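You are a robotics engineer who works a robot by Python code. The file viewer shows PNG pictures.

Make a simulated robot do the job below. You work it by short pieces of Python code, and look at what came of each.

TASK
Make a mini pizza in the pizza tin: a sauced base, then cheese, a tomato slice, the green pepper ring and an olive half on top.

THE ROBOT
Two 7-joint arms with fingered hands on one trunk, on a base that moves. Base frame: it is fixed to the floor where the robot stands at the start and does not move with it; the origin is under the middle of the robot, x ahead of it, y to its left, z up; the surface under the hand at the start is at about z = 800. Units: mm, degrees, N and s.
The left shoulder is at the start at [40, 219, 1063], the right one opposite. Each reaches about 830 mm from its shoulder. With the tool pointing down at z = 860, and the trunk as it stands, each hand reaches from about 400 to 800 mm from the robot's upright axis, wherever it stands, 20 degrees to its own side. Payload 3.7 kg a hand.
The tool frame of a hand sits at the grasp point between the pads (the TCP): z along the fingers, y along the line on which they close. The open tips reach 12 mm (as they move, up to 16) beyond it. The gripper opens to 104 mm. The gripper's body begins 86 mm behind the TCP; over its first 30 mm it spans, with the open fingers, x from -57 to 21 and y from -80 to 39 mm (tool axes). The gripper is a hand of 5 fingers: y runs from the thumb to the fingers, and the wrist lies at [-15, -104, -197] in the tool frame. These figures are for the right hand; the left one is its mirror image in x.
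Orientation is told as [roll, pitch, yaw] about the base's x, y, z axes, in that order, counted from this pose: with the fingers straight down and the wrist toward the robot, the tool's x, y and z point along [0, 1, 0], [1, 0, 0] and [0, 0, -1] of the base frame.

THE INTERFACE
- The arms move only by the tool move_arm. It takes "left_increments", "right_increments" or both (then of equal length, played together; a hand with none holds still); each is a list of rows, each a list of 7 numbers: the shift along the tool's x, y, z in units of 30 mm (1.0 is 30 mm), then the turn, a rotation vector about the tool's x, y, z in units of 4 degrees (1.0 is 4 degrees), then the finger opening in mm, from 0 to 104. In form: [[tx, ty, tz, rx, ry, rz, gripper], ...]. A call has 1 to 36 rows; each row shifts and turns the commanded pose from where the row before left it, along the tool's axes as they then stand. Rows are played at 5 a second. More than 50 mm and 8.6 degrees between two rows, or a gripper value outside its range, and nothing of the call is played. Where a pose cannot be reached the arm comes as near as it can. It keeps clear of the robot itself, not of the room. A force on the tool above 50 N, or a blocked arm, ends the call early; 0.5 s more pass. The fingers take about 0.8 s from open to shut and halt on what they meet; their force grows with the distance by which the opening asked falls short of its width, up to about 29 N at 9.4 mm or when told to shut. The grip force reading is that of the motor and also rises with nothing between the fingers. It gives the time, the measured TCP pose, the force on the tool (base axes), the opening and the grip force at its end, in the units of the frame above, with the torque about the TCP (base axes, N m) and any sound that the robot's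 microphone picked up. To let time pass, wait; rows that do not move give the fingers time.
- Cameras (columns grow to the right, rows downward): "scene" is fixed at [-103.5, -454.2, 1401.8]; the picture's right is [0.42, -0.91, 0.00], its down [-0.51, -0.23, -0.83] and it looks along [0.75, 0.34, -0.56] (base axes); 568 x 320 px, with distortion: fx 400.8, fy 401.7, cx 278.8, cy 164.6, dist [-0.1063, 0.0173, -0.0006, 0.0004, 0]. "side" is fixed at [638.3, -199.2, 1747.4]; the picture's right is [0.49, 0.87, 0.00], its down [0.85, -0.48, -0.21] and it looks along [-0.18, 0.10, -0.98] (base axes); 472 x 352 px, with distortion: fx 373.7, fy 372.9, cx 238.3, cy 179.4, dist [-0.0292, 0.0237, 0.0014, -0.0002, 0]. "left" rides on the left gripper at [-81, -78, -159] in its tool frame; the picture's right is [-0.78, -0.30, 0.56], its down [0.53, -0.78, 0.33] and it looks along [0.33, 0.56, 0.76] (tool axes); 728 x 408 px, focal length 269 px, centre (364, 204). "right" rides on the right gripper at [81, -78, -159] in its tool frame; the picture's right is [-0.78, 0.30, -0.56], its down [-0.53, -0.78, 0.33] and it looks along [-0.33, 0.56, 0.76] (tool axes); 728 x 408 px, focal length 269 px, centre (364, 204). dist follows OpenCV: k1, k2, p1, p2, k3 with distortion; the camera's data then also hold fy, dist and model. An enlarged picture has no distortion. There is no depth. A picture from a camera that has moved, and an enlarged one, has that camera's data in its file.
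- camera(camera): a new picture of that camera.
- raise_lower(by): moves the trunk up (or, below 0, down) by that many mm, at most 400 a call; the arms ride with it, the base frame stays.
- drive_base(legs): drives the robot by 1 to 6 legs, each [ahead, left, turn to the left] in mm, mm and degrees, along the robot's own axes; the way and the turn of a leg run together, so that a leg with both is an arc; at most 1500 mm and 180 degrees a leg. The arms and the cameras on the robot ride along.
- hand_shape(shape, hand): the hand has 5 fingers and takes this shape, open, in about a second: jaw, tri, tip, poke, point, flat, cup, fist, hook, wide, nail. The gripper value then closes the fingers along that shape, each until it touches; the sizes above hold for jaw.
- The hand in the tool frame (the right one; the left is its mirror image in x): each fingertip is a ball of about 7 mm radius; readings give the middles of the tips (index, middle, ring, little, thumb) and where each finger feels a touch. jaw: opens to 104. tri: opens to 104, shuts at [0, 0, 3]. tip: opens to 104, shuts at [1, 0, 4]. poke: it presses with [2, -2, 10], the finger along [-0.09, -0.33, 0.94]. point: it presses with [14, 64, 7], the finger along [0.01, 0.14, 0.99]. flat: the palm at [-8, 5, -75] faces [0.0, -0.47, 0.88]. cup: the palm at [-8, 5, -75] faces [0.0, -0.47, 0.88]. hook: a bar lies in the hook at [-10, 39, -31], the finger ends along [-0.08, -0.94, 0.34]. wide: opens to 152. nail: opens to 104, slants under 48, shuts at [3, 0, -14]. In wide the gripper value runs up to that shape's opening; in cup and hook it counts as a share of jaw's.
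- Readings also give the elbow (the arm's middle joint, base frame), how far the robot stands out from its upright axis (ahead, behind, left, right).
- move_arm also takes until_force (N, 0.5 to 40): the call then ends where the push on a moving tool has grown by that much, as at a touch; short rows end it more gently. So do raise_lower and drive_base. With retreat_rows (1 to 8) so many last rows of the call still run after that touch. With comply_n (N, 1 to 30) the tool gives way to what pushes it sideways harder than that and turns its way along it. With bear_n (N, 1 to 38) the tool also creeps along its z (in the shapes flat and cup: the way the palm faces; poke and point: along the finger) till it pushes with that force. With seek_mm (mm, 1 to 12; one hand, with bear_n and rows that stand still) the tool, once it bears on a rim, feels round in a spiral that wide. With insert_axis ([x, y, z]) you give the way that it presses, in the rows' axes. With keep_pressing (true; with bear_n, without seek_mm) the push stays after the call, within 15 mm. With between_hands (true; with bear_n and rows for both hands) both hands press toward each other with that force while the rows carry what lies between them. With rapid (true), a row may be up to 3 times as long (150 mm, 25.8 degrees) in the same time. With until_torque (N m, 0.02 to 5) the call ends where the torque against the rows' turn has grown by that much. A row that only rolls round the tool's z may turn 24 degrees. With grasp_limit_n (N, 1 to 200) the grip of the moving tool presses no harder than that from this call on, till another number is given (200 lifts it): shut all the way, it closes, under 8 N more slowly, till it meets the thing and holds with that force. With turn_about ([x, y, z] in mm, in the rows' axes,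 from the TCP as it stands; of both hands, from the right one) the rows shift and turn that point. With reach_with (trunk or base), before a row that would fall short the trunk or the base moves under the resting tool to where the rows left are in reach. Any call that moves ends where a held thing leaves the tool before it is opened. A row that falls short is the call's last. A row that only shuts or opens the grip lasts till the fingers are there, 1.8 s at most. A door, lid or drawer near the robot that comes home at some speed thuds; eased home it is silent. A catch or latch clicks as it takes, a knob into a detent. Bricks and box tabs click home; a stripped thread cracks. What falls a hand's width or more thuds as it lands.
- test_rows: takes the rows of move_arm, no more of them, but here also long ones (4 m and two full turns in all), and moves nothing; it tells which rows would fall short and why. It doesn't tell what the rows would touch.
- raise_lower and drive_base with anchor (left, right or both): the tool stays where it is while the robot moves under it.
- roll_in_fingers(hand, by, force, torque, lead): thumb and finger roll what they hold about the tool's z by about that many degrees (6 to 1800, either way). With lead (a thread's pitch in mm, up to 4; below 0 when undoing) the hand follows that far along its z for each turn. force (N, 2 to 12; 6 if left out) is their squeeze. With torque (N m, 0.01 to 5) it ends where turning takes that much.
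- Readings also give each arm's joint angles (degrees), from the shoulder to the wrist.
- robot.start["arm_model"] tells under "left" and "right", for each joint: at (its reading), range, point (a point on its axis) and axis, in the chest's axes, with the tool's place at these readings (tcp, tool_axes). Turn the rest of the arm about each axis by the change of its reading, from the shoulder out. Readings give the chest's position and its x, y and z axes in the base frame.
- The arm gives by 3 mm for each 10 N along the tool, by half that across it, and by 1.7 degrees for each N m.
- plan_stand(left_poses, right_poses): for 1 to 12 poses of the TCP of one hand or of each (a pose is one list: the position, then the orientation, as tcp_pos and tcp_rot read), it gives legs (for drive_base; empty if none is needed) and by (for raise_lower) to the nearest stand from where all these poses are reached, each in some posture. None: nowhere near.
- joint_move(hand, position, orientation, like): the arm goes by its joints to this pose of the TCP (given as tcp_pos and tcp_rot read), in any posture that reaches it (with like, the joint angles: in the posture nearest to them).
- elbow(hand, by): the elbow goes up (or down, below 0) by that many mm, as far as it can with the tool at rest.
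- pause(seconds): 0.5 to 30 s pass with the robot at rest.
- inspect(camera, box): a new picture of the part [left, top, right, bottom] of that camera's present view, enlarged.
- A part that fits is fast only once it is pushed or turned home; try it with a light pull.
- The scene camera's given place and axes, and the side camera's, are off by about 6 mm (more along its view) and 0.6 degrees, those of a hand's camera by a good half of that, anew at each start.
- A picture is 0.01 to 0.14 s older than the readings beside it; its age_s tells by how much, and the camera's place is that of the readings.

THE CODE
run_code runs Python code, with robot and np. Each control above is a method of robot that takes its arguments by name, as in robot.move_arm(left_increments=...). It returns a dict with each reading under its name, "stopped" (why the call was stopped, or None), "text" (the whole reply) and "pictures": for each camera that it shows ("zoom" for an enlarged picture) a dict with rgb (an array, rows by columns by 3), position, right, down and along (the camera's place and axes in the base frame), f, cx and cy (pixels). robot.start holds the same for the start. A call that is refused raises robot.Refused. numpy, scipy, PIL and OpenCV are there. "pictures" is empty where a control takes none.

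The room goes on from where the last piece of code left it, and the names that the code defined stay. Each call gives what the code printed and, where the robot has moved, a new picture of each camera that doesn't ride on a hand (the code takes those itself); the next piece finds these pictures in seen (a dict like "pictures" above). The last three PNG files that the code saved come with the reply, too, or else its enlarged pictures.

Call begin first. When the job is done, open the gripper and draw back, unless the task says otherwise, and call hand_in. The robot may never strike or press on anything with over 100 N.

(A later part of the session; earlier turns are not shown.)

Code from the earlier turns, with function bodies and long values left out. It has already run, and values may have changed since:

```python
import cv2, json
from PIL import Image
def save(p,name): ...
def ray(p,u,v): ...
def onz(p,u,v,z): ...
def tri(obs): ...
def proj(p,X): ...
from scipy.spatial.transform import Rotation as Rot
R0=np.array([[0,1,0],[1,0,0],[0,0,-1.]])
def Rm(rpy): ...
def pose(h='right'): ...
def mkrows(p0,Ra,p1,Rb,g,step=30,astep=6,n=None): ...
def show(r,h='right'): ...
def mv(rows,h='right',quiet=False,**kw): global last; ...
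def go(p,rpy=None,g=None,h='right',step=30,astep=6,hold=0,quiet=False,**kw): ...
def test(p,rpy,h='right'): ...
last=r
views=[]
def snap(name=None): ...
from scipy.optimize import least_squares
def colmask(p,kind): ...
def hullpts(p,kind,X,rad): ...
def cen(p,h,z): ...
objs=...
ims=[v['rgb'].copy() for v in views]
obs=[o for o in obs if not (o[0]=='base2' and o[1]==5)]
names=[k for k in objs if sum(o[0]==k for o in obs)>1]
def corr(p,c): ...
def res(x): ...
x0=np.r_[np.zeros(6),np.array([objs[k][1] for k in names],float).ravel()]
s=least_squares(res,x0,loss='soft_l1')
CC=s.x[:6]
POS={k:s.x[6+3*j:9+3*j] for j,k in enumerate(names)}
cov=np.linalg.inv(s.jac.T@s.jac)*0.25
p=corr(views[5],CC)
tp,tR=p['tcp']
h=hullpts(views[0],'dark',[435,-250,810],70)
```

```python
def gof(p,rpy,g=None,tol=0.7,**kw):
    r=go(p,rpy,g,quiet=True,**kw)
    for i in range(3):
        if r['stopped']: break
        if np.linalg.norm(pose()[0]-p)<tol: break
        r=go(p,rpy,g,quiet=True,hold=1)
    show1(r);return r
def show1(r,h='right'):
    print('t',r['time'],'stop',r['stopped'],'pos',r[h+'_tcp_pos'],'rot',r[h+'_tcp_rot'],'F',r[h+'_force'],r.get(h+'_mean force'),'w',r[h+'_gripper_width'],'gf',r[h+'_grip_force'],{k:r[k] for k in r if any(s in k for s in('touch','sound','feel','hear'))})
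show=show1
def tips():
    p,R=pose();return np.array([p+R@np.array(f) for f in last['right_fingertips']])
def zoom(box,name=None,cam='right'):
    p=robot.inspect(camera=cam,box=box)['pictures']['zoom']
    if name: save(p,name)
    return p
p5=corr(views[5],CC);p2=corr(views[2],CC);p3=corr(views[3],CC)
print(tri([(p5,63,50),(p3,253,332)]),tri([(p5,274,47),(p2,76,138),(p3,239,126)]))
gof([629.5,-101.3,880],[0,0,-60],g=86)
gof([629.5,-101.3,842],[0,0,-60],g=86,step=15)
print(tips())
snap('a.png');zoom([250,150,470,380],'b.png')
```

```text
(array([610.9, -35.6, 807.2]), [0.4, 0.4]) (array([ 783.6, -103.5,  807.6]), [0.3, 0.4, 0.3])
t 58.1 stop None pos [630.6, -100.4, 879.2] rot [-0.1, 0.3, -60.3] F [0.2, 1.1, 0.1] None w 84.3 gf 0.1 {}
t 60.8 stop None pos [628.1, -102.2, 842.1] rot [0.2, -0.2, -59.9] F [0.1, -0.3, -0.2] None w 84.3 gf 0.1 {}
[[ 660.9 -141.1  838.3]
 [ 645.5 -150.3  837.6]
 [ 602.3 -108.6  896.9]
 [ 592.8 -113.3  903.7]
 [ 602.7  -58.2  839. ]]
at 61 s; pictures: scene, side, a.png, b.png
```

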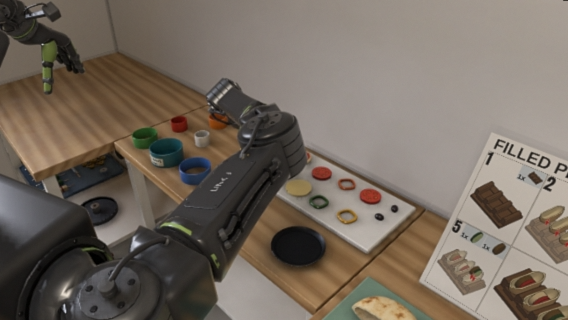

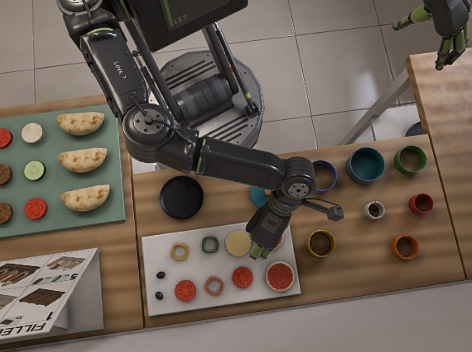

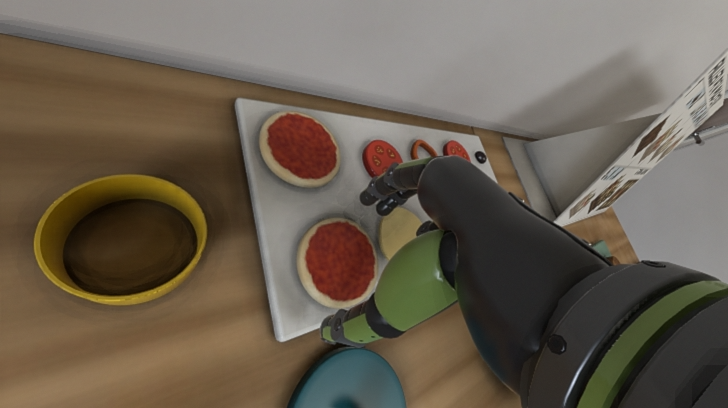

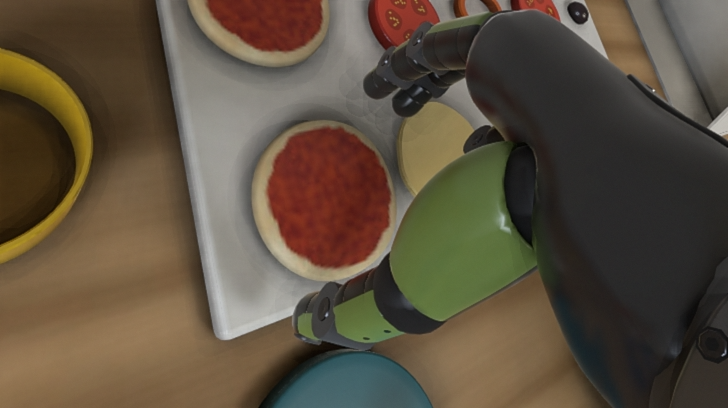

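```python
r=go([629.5,-101.3,828],[0,0,-60],step=6,until_force=2)
r=go([629.5,-101.3,814],[0,0,-60],step=1.5,until_force=2)
print(r['text']);print(tips())
snap('a.png');zoom([250,150,470,380],'b.png')
```

```text
t 61.9 stop None pos [627.6, -101.2, 827.5] rot [0.2, -0.2, -59.9] F [-0.6, -0.2, 0.1] None w 84.3 gf 0.1 {}
t 63.6 stop stopped in row 6 (right hand): the force on the tool changed by as much as was asked; the commanded pose now lies on the row's line, as far along as the tool got pos [630.3, -100.1, 823.3] rot [-0.3, -0.2, -59.8] F [-0.4, -1.1, 0.8] None w 84.4 gf 0.2 {'right_touch': [None, [-9.4, 52.3, 12.5], None, None, None]}
time: 63.6
left_tcp_pos: [449.7, 331.8, 1068.8]
left_tcp_rot: [0.0, -0.1, 14.9]
left_force: [-0.3, 0.5, 0.1]
left_moment: [0.02, 0.01, -0.02]
left_gripper_width: 103.3
left_grip_force: 0.0
left_shape: jaw
left_fingertips: [[-6.6, 58.8, 3.0], [11.2, 59.2, 3.3], [27.0, 59.7, 0.2], [42.3, 57.6, -19.5], [0.0, -58.6, 2.0]]
left_joint angles: [101.7, 65.5, -62.2, 111.0, -104.3, 104.3, -126.9]
left_elbow: [183.2, 498.5, 1099.0]
right_tcp_pos: [630.3, -100.1, 823.3]
right_tcp_rot: [-0.3, -0.2, -59.8]
right_force: [-0.4, -1.1, 0.8]
right_moment: [-0.04, -0.02, -0.02]
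right_gripper_width: 84.4
right_grip_force: 0.2
right_shape: tri
right_fingertips: [[8.9, 50.1, 4.0], [-8.9, 51.0, 4.2], [-25.3, -7.2, -54.9], [-35.9, -7.9, -61.8], [0.1, -50.8, 2.9]]
right_touch: [-, [-9.4, 52.3, 12.5], -, -, -]
right_joint angles: [93.1, 3.8, -106.0, 54.0, -113.1, 92.4, -68.9]
right_elbow: [361.5, -222.7, 1076.1]
right joints allow a turn about the tool's z of: [20.0, -90.0]
trunk travel left (down, up): [-299.0, 173.0]
robot x, y, heading: [2.6, 1.0, 0.0]
stands out: [676.0, 399.0, 576.0, 295.0]
chest position: [2.3, 1.7, 1061.4]
chest axes: [[1.0, 0.0, -0.002], [0.0, 1.0, -0.0016], [0.002, 0.0016, 1.0]]
stopped in row 6 (right hand): the force on the tool changed by as much as was asked; the commanded pose now lies on the row's line, as far along as the tool got
[[ 663.2 -138.9  819.4]
 [ 648.3 -148.7  819.3]
 [ 605.  -106.3  878.3]
 [ 595.5 -111.   885.3]
 [ 604.8  -56.2  820.2]]
at 64 s; pictures: scene, side, a.png, b.png
```

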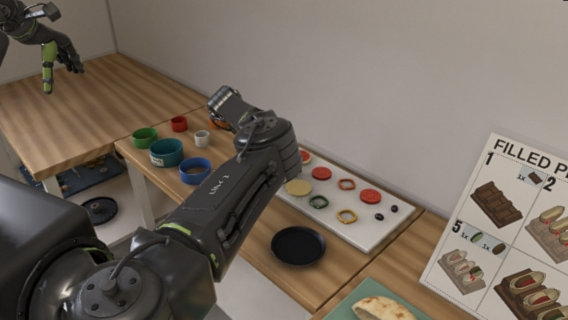

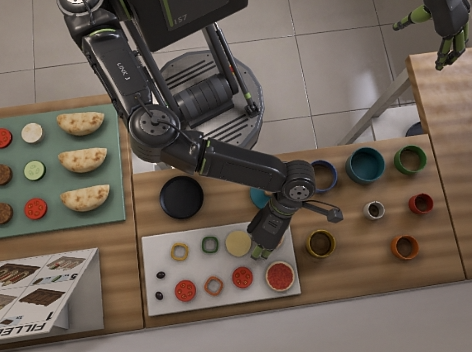

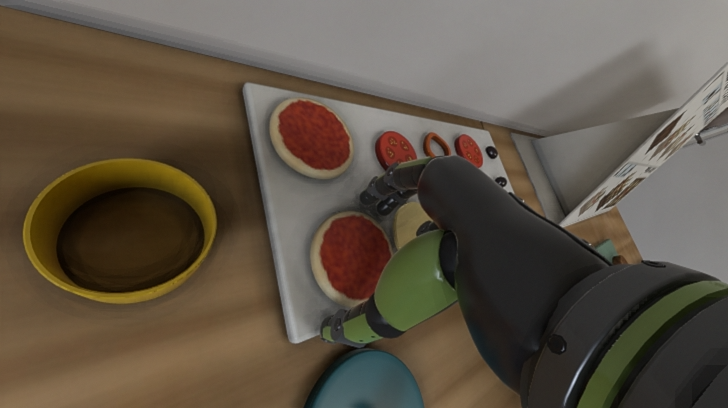

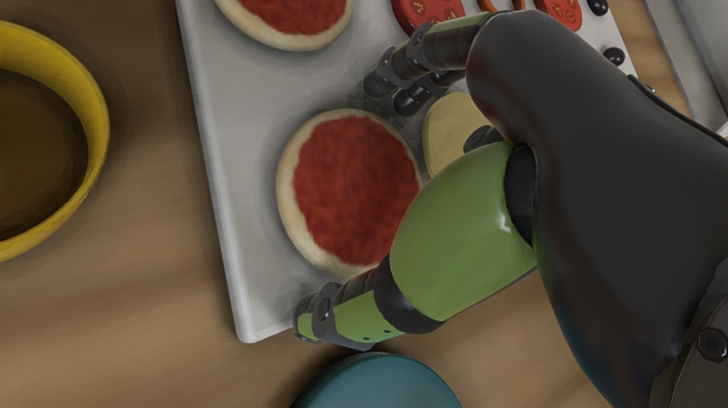

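```python
r=mv([[0,0,-0.5/30,0,0,0,80],[0,0,0,0,0,0,75],[0,0,0,0,0,0,70],[0,0,0,0,0,0,64],[0,0,0,0,0,0,58],[0,0,0,0,0,0,58],[0,0,0,0,0,0,58]],grasp_limit_n=6)
print(r['right_fingertips'])
zoom([270,170,450,370],'a.png')
r=mv([[0,0,-4/30,0,0,0,58]]*5+[[0,0,0,0,0,0,58]]*2)
print(r['right_fingertips'])
zoom([270,170,450,370],'b.png')
```

```text
t 66.1 stop None pos [628.3, -99.6, 823.6] rot [-0.3, -0.2, -59.8] F [0.5, -0.4, 1.2] [0.15, -0.24, 0.54] w 63.8 gf 6.0 {'right_touch': [[8.4, 35.4, 4.5], [-7.8, 36.5, 6.6], None, None, [1.3, -33.7, 3.9]]}
[[9.5, 40.3, 4.3], [-9.5, 40.2, 3.4], [-25.1, -6.3, -64.7], [-37.2, -5.9, -69.1], [0.0, -39.1, 3.2]]
t 67.6 stop None pos [629.7, -99.0, 843.9] rot [-0.3, -0.1, -59.8] F [0.0, 0.1, -0.9] [-0.93, -0.1, -0.02] w 64.0 gf 6.0 {'right_touch': [[8.2, 35.0, 4.0], [-7.1, 34.5, 4.5], None, None, [1.1, -33.8, 4.6]]}
[[9.5, 40.3, 4.3], [-9.5, 40.2, 3.4], [-24.6, -3.7, -66.2], [-36.6, -5.9, -70.6], [0.0, -39.1, 3.2]]
at 68 s; pictures: scene, side, a.png, b.png
```

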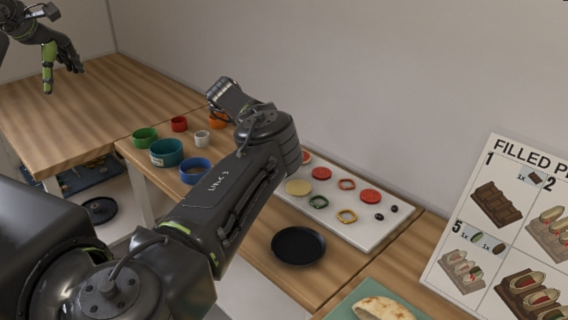

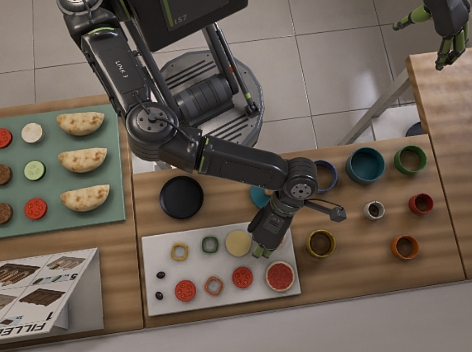

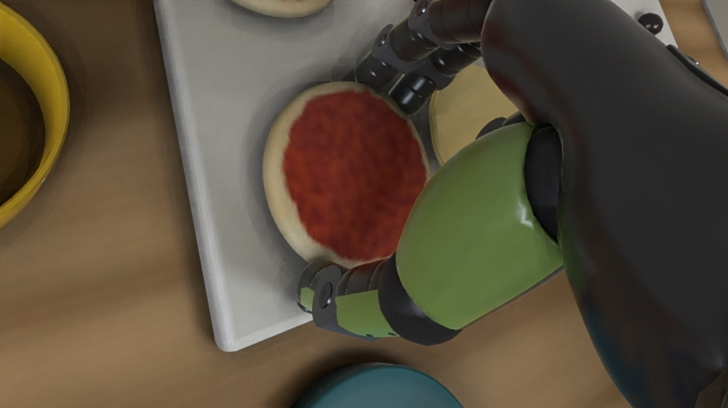

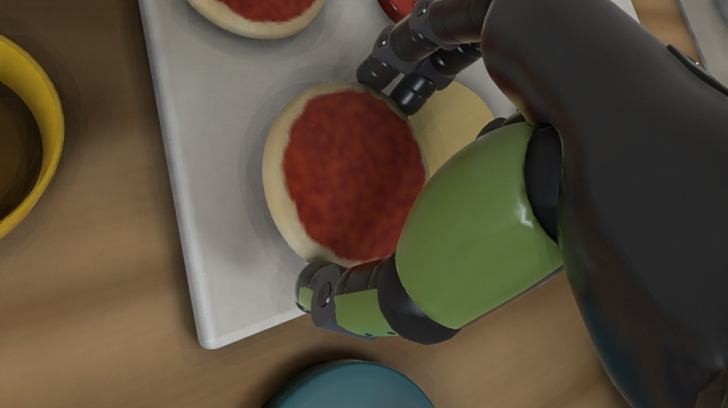

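```python
go([629.7,-99,872],[0,0,-60],step=10)
gof([436,-246,872],[0,0,-40],step=18,astep=3)
snap('a.png')
gof([436,-246,840],[0,0,-40],step=8)
p=snap('b.png');zoom([270,170,450,370],'c.png')
```

```text
t 68.7 stop None pos [628.5, -99.4, 872.3] rot [0.1, 0.3, -60.3] F [-1.0, -0.1, -1.4] None w 64.0 gf 6.3 {'right_touch': [[8.0, 35.1, 3.8], [-8.2, 33.4, 4.8], None, None, [1.3, -34.3, 3.9]]}
t 73.6 stop None pos [437.1, -246.6, 871.5] rot [0.1, 0.3, -40.2] F [-0.1, 0.1, -0.6] None w 64.1 gf 5.6 {'right_touch': [[8.2, 35.1, 3.3], [-8.1, 34.2, 4.1], None, None, [1.0, -34.6, 3.7]]}
t 76.6 stop None pos [436.4, -244.8, 841.8] rot [0.1, -0.2, -40.0] F [-0.9, 0.0, -0.2] None w 64.1 gf 5.9 {'right_touch': [[8.3, 35.0, 3.9], [-7.3, 33.7, 3.7], None, None, [0.4, -34.1, 4.1]]}
at 77 s; pictures: scene, side, a.png, b.png, c.png
```

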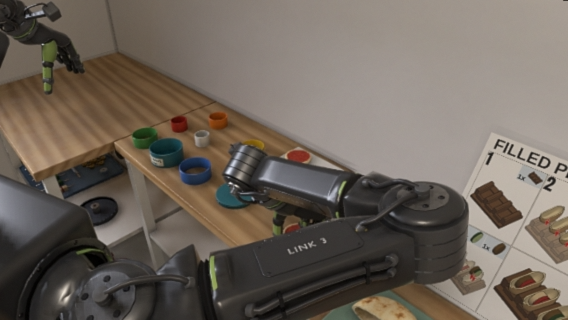

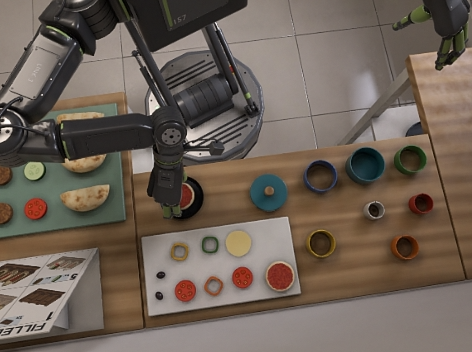

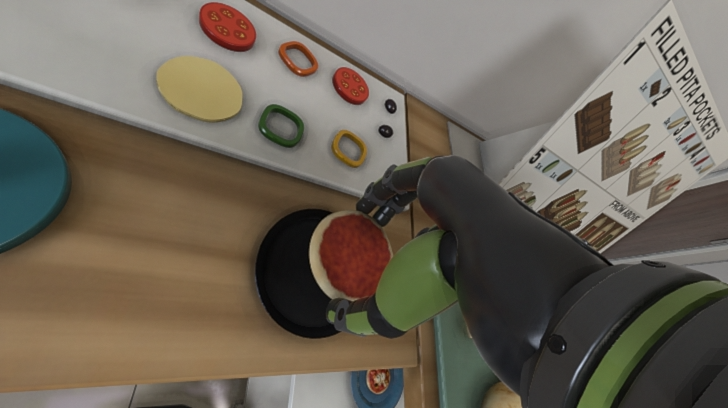

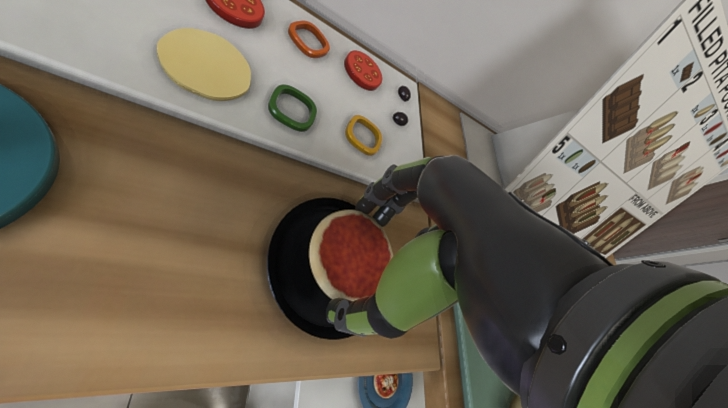

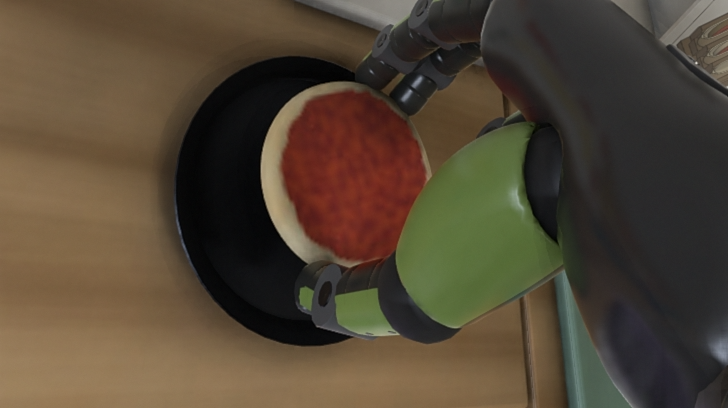

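```python
def edgepts(p,mask,X,z,r0,r1,angs):
    # walk outward along radial lines in plane z, return last pixel in mask
    out=[]
    for a in angs:
        rs=np.arange(r0,r1,0.2)
        uv=np.array([proj(p,[X[0]+r*np.cos(np.radians(a)),X[1]+r*np.sin(np.radians(a)),z]) for r in rs])
        val=cv2.remap(mask.astype(np.float32),uv[:,:1].astype(np.float32),uv[:,1:].astype(np.float32),cv2.INTER_LINEAR)[:,0]
        if val[0]<0.5 or val[-1]>0.5: continue
        i=np.max(np.nonzero(val>0.5)[0]);out.append(uv[i])
    return np.array(out)
sets=[]
for i,angs in [(0,range(0,360,10)),(4,range(0,120,8)),(-2,range(20,160,8)),(-1,range(20,160,8))]:
    p=corr(views[i],CC);m=colmask(views[i],'dark')
    e=edgepts(p,m,[436,-246],812,49,63,angs);sets.append((p,e));print(len(e))
def rs(x):
    return np.concatenate([[np.linalg.norm(onz(p,u,v,x[2])[:2]-x[:2])-x[3] for u,v in e] for p,e in sets])
s=least_squares(rs,[436,-246,812,55],loss='soft_l1',f_scale=0.5);print(s.x,np.std(s.fun))
TIN=s.x
p=corr(views[-1],CC);tp,tR=p['tcp']
for dz in (5,7):
    e=edgepts(p,colmask(views[-1],'base'),tp,tp[2]-dz,28,41,range(-20,140,8))
    P=np.array([onz(p,u,v,tp[2]-dz)[:2] for u,v in e])
    s=least_squares(lambda x:np.linalg.norm(P-x[:2],axis=1)-x[2],[*tp[:2],35],loss='soft_l1',f_scale=.5);print(len(e),s.x,s.x[:2]-tp[:2])
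```

```text
33
10
18
18
[ 437.9 -246.2  803.    58.2] 1.083923017099676
19 [ 436.5 -240.2   33.1] [0.1 4.6]
20 [ 438.3 -240.6   32.1] [1.9 4.2]
at 77 s; pictures: none, as the robot has not moved
```

```python
r=go([435.3,-246.8,826],[0,0,-40],step=5,until_force=2.5)
if not r['stopped']:
    r=go([435.3,-246.8,805],[0,0,-40],step=1.5,until_force=2)
print(r['right_fingertips'])
snap('a.png');zoom([260,170,450,370],'b.png')
```

```text
t 77.9 stop None pos [436.0, -249.0, 824.2] rot [0.2, 0.2, -40.0] F [0.2, -0.2, -0.4] None w 64.1 gf 5.8 {'right_touch': [[8.0, 35.8, 3.2], [-8.1, 33.8, 3.6], None, None, [1.1, -34.0, 3.6]]}
t 80.0 stop stopped in row 8 (right hand): the force on the tool changed by as much as was asked; the commanded pose now lies on the row's line, as far along as the tool got pos [436.6, -247.3, 817.1] rot [0.2, 0.1, -40.0] F [0.3, -0.7, 0.8] None w 64.1 gf 6.0 {'right_touch': [[7.8, 34.7, 4.2], [-9.7, 35.9, 5.8], None, None, [0.9, -34.2, 4.0]]}
[[8.8, 39.8, 4.4], [-9.2, 38.0, 3.4], [-24.6, -3.7, -66.2], [-36.6, -5.9, -70.6], [-0.5, -39.7, 2.9]]
at 80 s; pictures: scene, side, a.png, b.png
```

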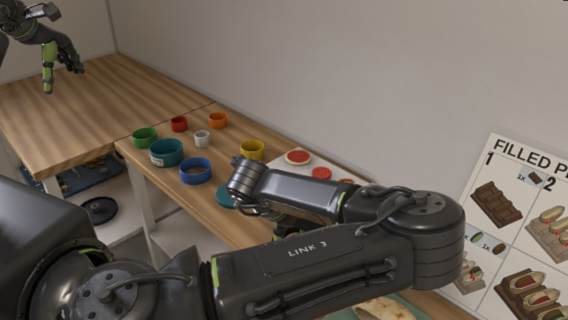

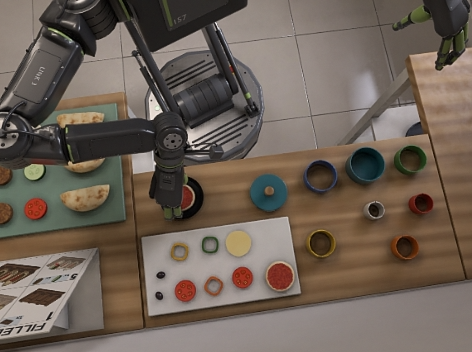

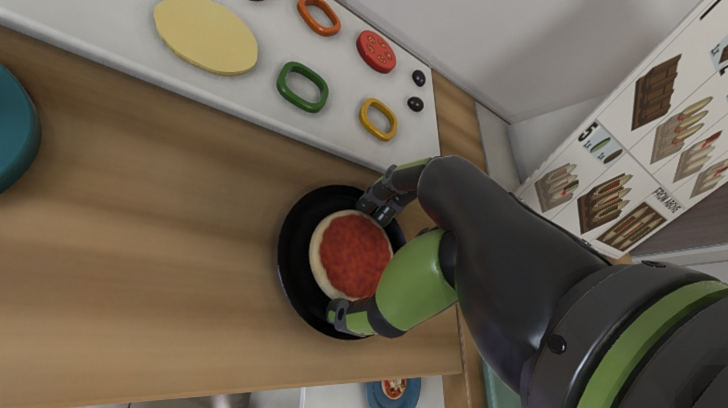

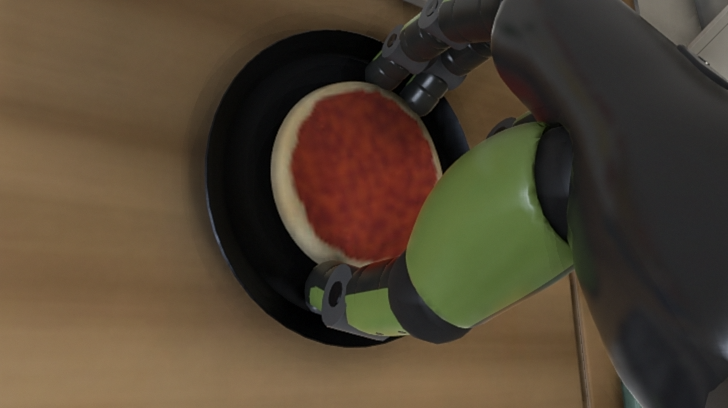

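```python
r=mv([[0,0,0,0,0,0,66],[0,0,0,0,0,0,70],[0,0,-0.5/30,0,0,0,74],[0,0,-0.5/30,0,0,0,74],[0,0,0,0,0,0,74]])
print(r['right_fingertips'])
r=mv([[0,0,-3/30,0,0,0,75],[0,0,-3/30,0,0,0,78],[0,0,-6/30,0,0,0,80],[0,0,-10/30,0,0,0,82],[0,0,-20/30,0,0,0,82],[0,0,-20/30,0,0,0,82]])
gof([480,-300,890],[0,0,-10],hold=1)
snap('a.png')
zoom([130,130,400,400],'b.png')
```

```text
t 82.1 stop None pos [435.0, -247.1, 817.9] rot [0.2, -0.1, -39.8] F [0.4, -0.8, 2.5] None w 73.1 gf 0.0 {'right_touch': [[13.3, 47.4, 11.0], [-13.6, 49.9, 6.0], None, None, [-3.0, -48.2, 10.0]]}
[[9.4, 44.1, 4.2], [-8.5, 42.9, 2.0], [-24.6, -3.7, -66.2], [-36.6, -5.9, -70.6], [-0.1, -43.1, 2.8]]
t 84.0 stop None pos [434.1, -247.7, 880.1] rot [0.2, 0.2, -40.0] F [-0.7, -1.1, 0.2] None w 81.3 gf 0.1 {}
t 88.2 stop None pos [478.7, -300.0, 890.6] rot [0.4, -0.1, -9.5] F [0.3, 0.2, 0.2] None w 81.3 gf 0.1 {}
at 88 s; pictures: scene, side, a.png, b.png
```

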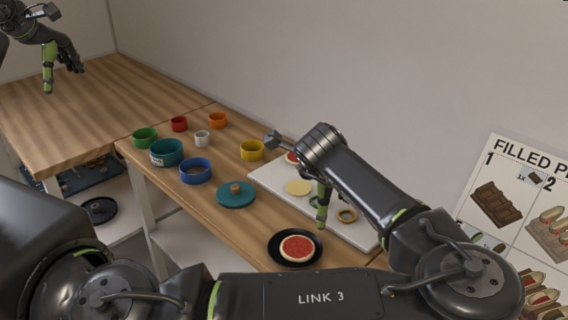

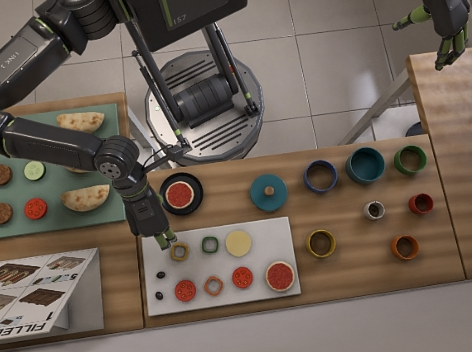

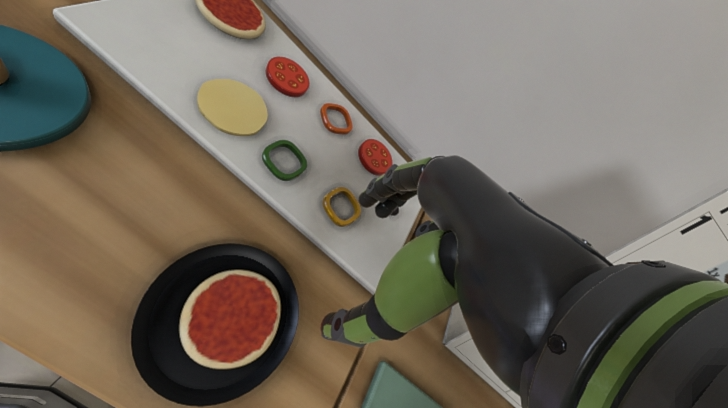

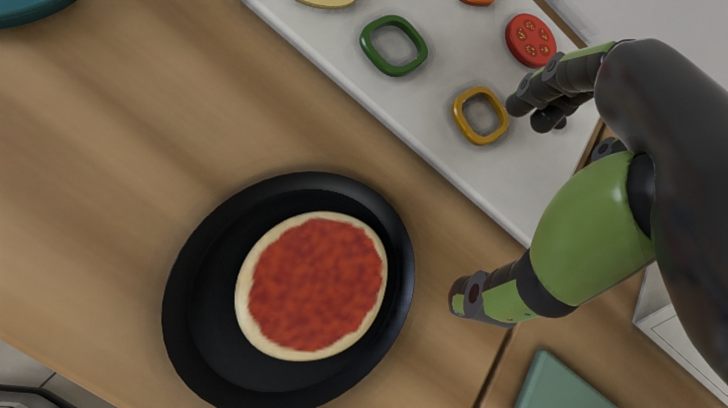

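```python
zs=zoom([150,165,215,225],'a.png','side');zc=zoom([255,215,340,280],'b.png','scene')
p=corr(views[-1],CC)
print(cen(p,hullpts(views[-1],'dark',[434,-250,812],70),812)[:2])
m=colmask(views[-1],'base')
h=hullpts(views[-1],'red',[436,-255,812],45);print(cen(p,h,812)[:2])
gof([470,-300,900],[0,0,-55],hold=1)
snap('c.png')
```

```text
(array([ 427.7, -240.6,  812. ]), np.float64(111.4743728056838))
(array([ 427.9, -245.9,  812. ]), np.float64(59.75123273928144))
t 92.6 stop None pos [469.8, -300.4, 900.2] rot [-0.1, 0.2, -54.8] F [-0.6, 0.5, -0.5] None w 81.3 gf 0.0 {}
at 93 s; pictures: scene, side, a.png, b.png, c.png
```

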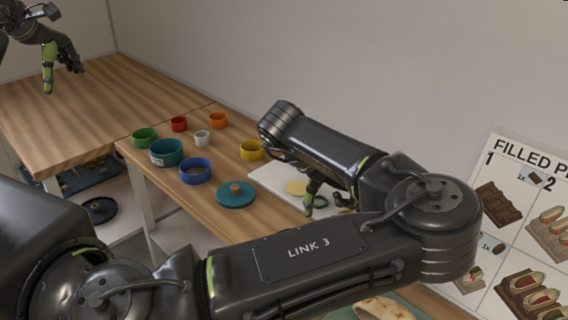

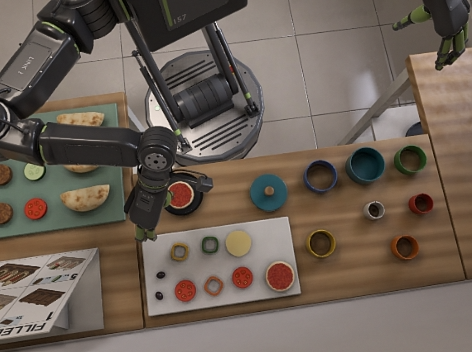

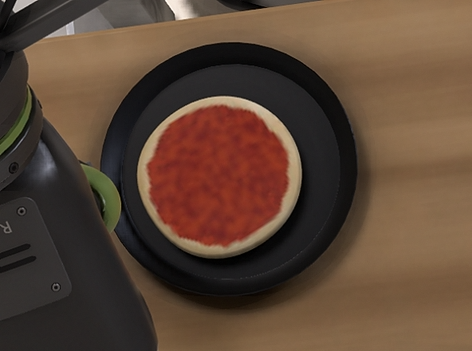

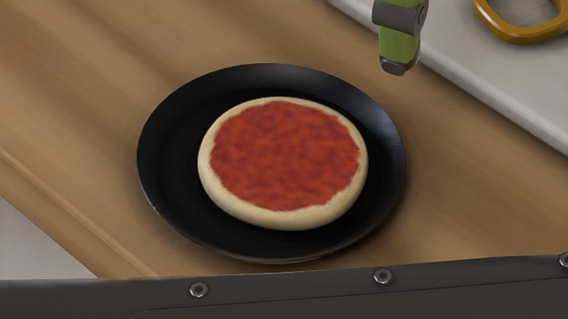

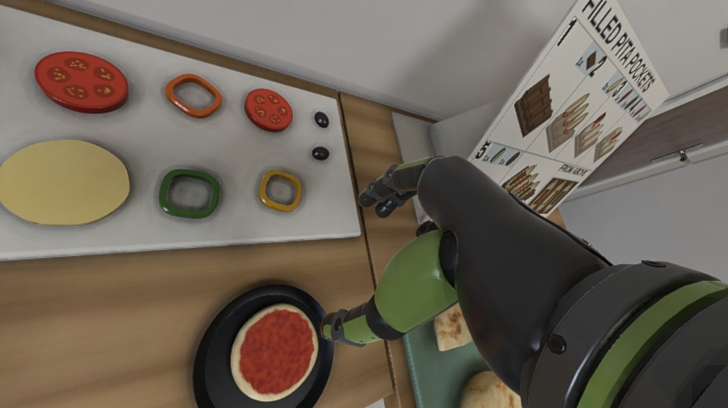

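```python
def rpy_of(R): return Rot.from_matrix(R@R0.T).as_euler('xyz',degrees=True)
def tilt(yaw,ax=0,ay=0): return rpy_of(Rm([0,0,yaw])@Rot.from_rotvec([ax,ay,0],degrees=True).as_matrix())
gof([585,-225,870],[0,0,-62],g=78,hold=1)
p=snap('a.png')
u,v=proj(corr(p,CC),[607,-176,813])
z=zoom([u-62,v-55,u+62,v+55],'b.png')
pc=corr(p,CC)
c,d,P=cen(pc,hullpts(p,'cheese',[607,-176,812],40),812.5);print(c,d)
print([(int(np.degrees(np.arctan2(q[1]-c[1],q[0]-c[0]))),round(float(np.linalg.norm(q[:2]-c[:2])),1)) for q in P])
print(last['right_fingertips'])
```

```text
t 96.5 stop None pos [585.5, -225.7, 871.1] rot [-0.1, 0.2, -62.0] F [0.4, -1.0, -0.2] None w 81.0 gf 0.0 {}
[ 605.1 -175.7  812.5] 61.76266326610323
[(-36, 31.4), (-42, 31.0), (-56, 30.8), (-66, 30.9), (-74, 31.0), (-83, 31.0), (-88, 30.7), (-105, 30.7), (-115, 31.1), (-124, 31.5), (-128, 31.5), (-137, 31.2), (-142, 31.2), (-147, 31.2), (-159, 31.0), (-164, 31.0), (-171, 31.1), (179, 31.1), (174, 30.9), (166, 30.4), (153, 30.0), (144, 30.4), (136, 30.9), (131, 31.1), (125, 31.1), (121, 31.0), (114, 31.0), (107, 31.0), (94, 31.5), (93, 31.6), (87, 31.7), (78, 31.7), (75, 31.7), (58, 30.6), (46, 30.8), (41, 30.9), (37, 31.0), (35, 31.0), (26, 30.7), (6, 30.5), (-2, 30.7), (-14, 31.2), (-23, 31.7)]
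[[8.7, 45.8, 3.7], [-8.2, 45.3, 3.9], [-24.6, -7.3, -55.5], [-35.7, -8.9, -62.1], [-0.8, -46.8, 2.7]]
at 96 s; pictures: scene, side, a.png, b.png
```

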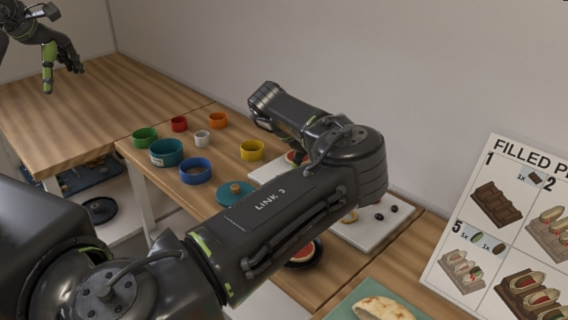

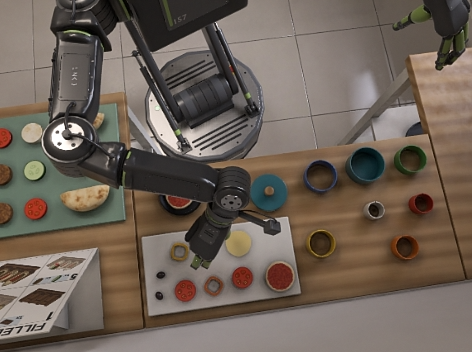

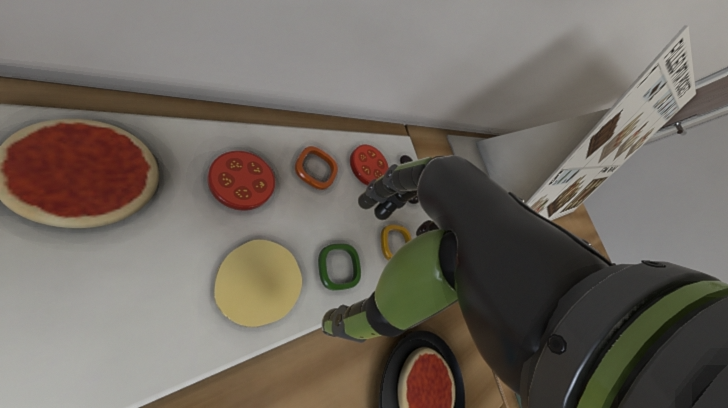

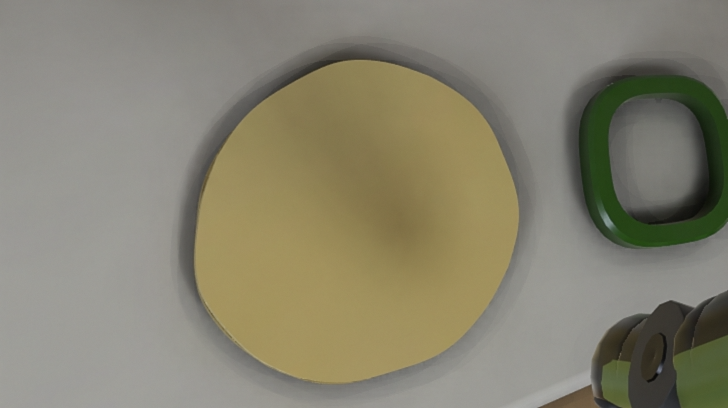

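```python
o=tilt(-62,-1)
gof([605.5,-175.7,850],o,g=76,step=15)
gof([605.5,-175.7,831],o,g=76,step=6)
r=go([605.5,-175.7,816],o,step=1.2,until_force=2.5)
print(r['right_fingertips']);print(tips())
zoom([270,170,450,370],'a.png')
```

```text
t 99.6 stop None pos [605.0, -175.4, 849.8] rot [0.0, -0.9, -61.9] F [-1.2, 0.2, -0.7] None w 78.9 gf 0.2 {}
t 102.3 stop None pos [602.6, -175.7, 830.5] rot [0.2, -1.0, -62.0] F [0.1, 0.0, -0.5] None w 78.9 gf 0.1 {}
t 104.7 stop stopped in row 9 (right hand): the force on the tool changed by as much as was asked; the commanded pose now lies on the row's line, as far along as the tool got pos [605.6, -175.3, 823.5] rot [0.2, -0.9, -62.0] F [0.7, -0.3, 0.5] None w 74.7 gf 0.0 {'right_touch': [None, None, None, None, [5.0, -52.7, 11.6]]}
[[8.6, 44.8, 3.9], [-8.6, 44.5, 3.9], [-24.6, -7.3, -55.5], [-36.8, -8.5, -62.3], [-0.1, -46.3, 3.0]]
[[ 634.3 -210.9  820.3]
 [ 618.9 -218.7  820.3]
 [ 579.9 -179.7  878.8]
 [ 568.5 -184.3  885.5]
 [ 583.8 -134.5  819.8]]
at 105 s; pictures: scene, side, a.png
```

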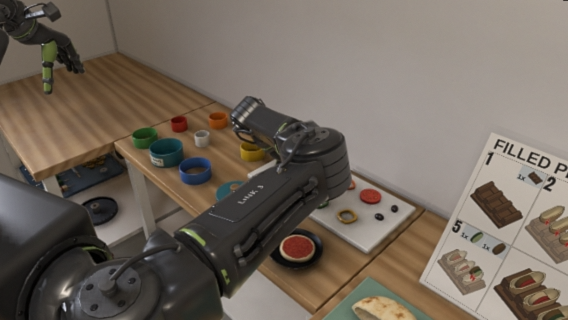

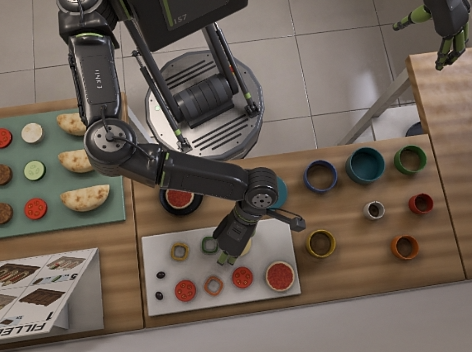

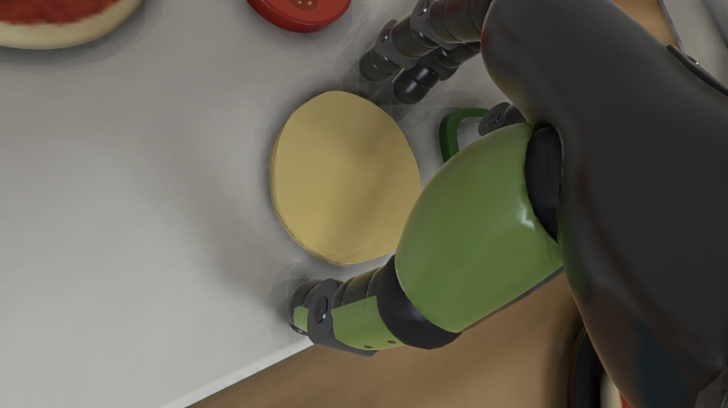

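```python
r=mv([[0,0,0,0,0,0,76]]*5,bear_n=3)
print(r['right_fingertips'])
r=mv([[0,0,0,0,0,0,g] for g in (70,66,62,58,54,50,46,46,46)],bear_n=3,grasp_limit_n=6)
print(r['right_fingertips'])
zoom([270,170,450,370],'a.png')
```

```text
t 106.1 stop None pos [605.6, -175.1, 823.3] rot [0.3, -0.9, -62.0] F [0.9, 0.5, 2.5] [-0.14, 0.07, 2.68] w 74.3 gf 0.1 {'right_touch': [None, [-12.2, 45.8, 11.6], None, None, [4.5, -50.8, 10.7]]}
[[8.6, 44.8, 3.9], [-8.6, 44.5, 3.9], [-24.6, -7.3, -55.5], [-36.8, -8.5, -62.3], [-0.6, -46.4, 2.0]]
t 108.8 stop None pos [605.9, -175.5, 824.0] rot [0.3, -1.0, -62.0] F [1.9, 0.3, 4.5] [-0.4, 0.64, 3.45] w 41.3 gf 0.8 {'right_touch': [None, None, None, None, [3.2, -29.0, 11.6]]}
[[9.3, 28.8, 4.0], [-9.1, 27.6, 2.9], [-25.1, -7.0, -58.1], [-35.7, -6.8, -63.6], [-0.3, -26.2, 2.7]]
at 109 s; pictures: scene, side, a.png
```

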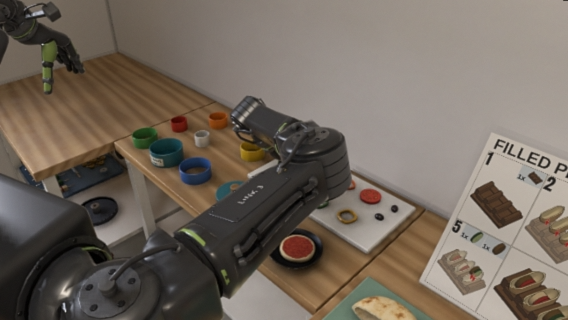

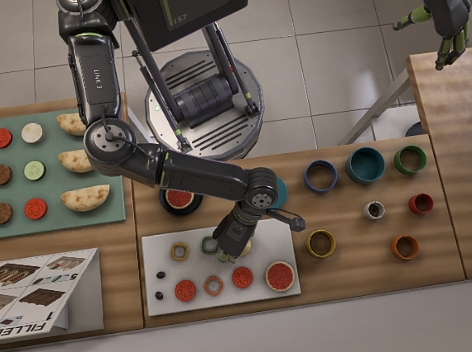

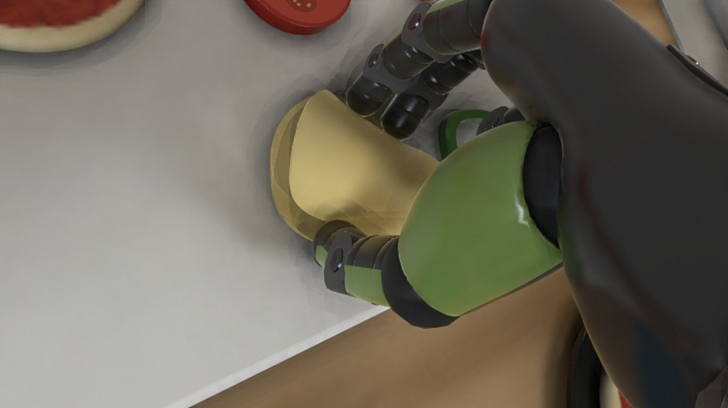

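```python
zoom([310,205,400,300],'a.png')
zoom([215,215,275,275],'b.png','side')
```

```text
at 109 s; pictures: a.png, b.png
```

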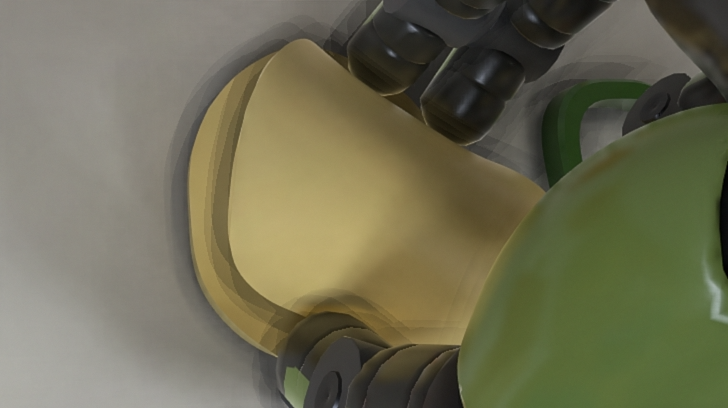

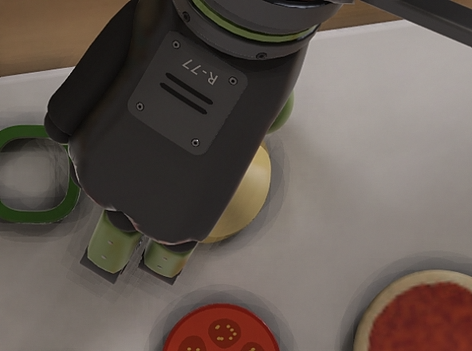

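```python
r=mv([[0,0,-1.0/30,0,0,0,42],[0,0,-0.5/30,0,0,0,38],[0,0,0,0,0,0,34],[0,0,0,0,0,0,30],[0,0,0,0,0,0,30],[0,0,0,0,0,0,30]],grasp_limit_n=4)
print(r['right_fingertips'])
zoom([310,205,400,300],'a.png')
zoom([215,215,275,275],'b.png','side')
```

```text
t 110.5 stop None pos [605.8, -176.0, 824.0] rot [0.2, -1.0, -62.0] F [0.8, -0.3, 2.3] [-0.05, 0.14, 1.26] w 29.8 gf 2.3 {}
[[9.7, 21.5, 4.3], [-8.5, 21.9, 3.0], [-24.8, -5.0, -61.5], [-35.8, -6.8, -69.2], [0.0, -18.2, 1.5]]
at 111 s; pictures: scene, side, a.png, b.png
```

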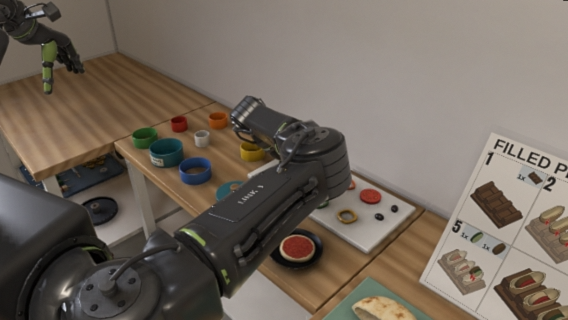

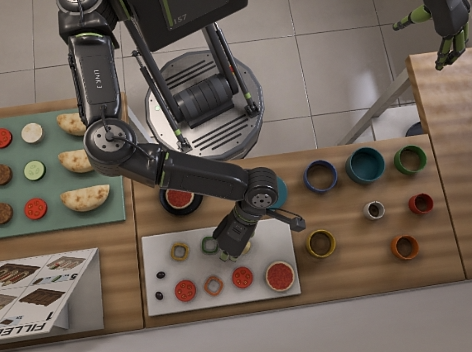

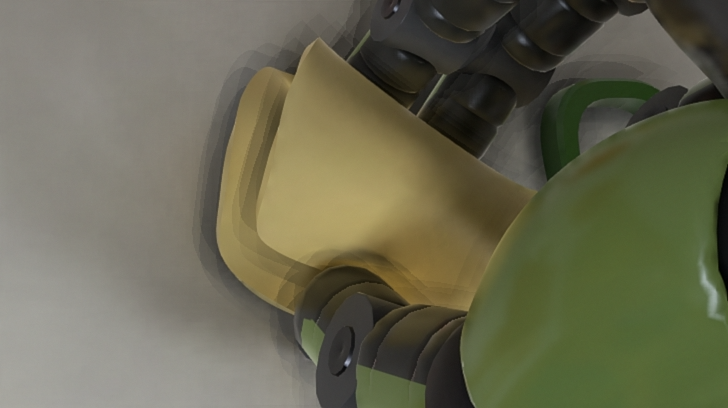

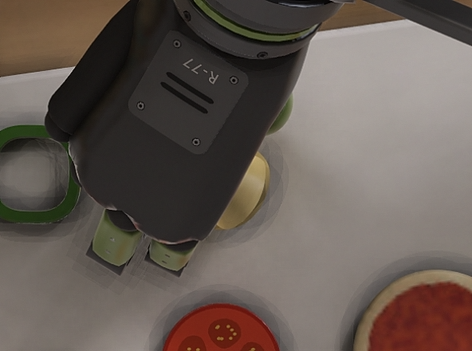

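```python
r=mv([[0,0,-0.7/30,0,0,0,g] for g in (34,38,42,46)]+[[0,0,0,0,0,0,g] for g in (50,54,58,62,66,70,74,74)])
zoom([310,205,400,300],'a.png')
r=mv([[0,0,-5/30,0,0,0,74]]*4)
gof([570,-240,850],[0,0,-40],hold=1)
p=snap()
u,v=proj(corr(p,CC),[606,-176,813])
z=zoom([u-65,v-50,u+65,v+50],'b.png')
zoom([275,168,325,208],'c.png','scene')
```

```text
t 114.7 stop None pos [606.3, -174.2, 824.9] rot [0.2, -1.0, -62.0] F [-0.6, -0.9, -1.1] [-0.05, 0.03, -0.04] w 74.2 gf 0.0 {}
t 116.0 stop None pos [607.2, -173.7, 848.3] rot [0.2, -0.9, -62.0] F [0.7, -0.1, 0.5] None w 74.2 gf 0.1 {}
t 119.1 stop None pos [569.6, -237.7, 849.7] rot [-0.3, -0.3, -40.3] F [-0.5, 1.0, -0.9] None w 74.2 gf 0.1 {}
at 119 s; pictures: scene, side, a.png, b.png, c.png
```

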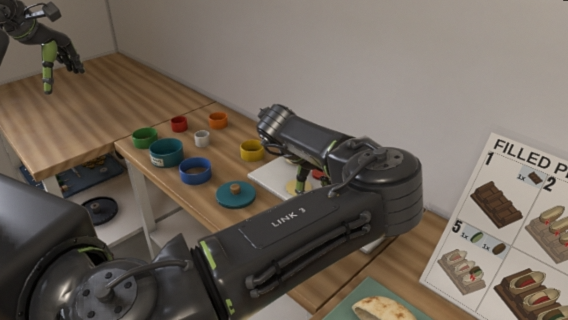

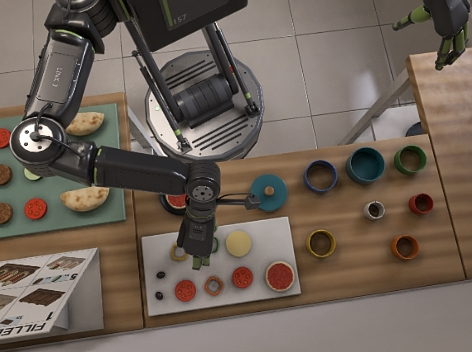

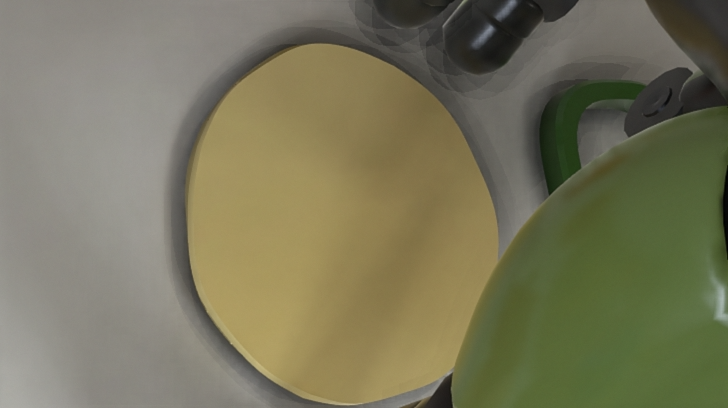

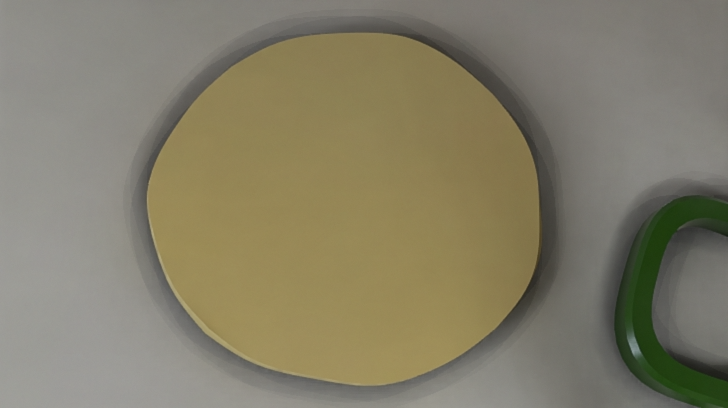

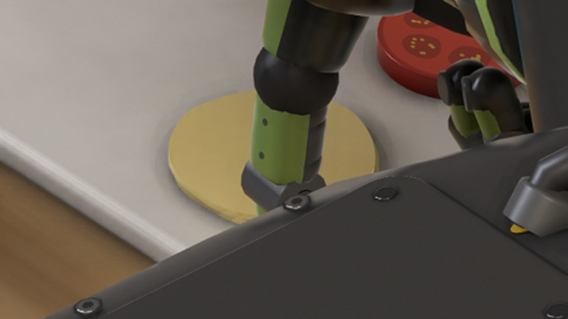

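```python
go([570,-238,875],[0,0,-40])
gof([470,-200,845],[0,0,-5],hold=1)
p=snap('c.png')
u,v=proj(corr(p,CC),[606,-176,813])
z=zoom([u-55,v-20,u+55,v+45],'a.png')
u,v=proj(corr(p,CC),[578,-170,813])
z=zoom([u-30,v-17,u+30,v+17],'b.png')
```

```text
t 119.8 stop None pos [568.1, -241.6, 873.9] rot [0.2, -0.1, -39.9] F [-0.3, 0.8, -0.3] None w 74.2 gf 0.0 {}
t 123.3 stop None pos [470.4, -198.2, 845.3] rot [0.2, 0.0, -5.4] F [-0.8, 0.4, 0.0] None w 74.2 gf 0.0 {}
at 123 s; pictures: scene, side, c.png, a.png, b.png
```

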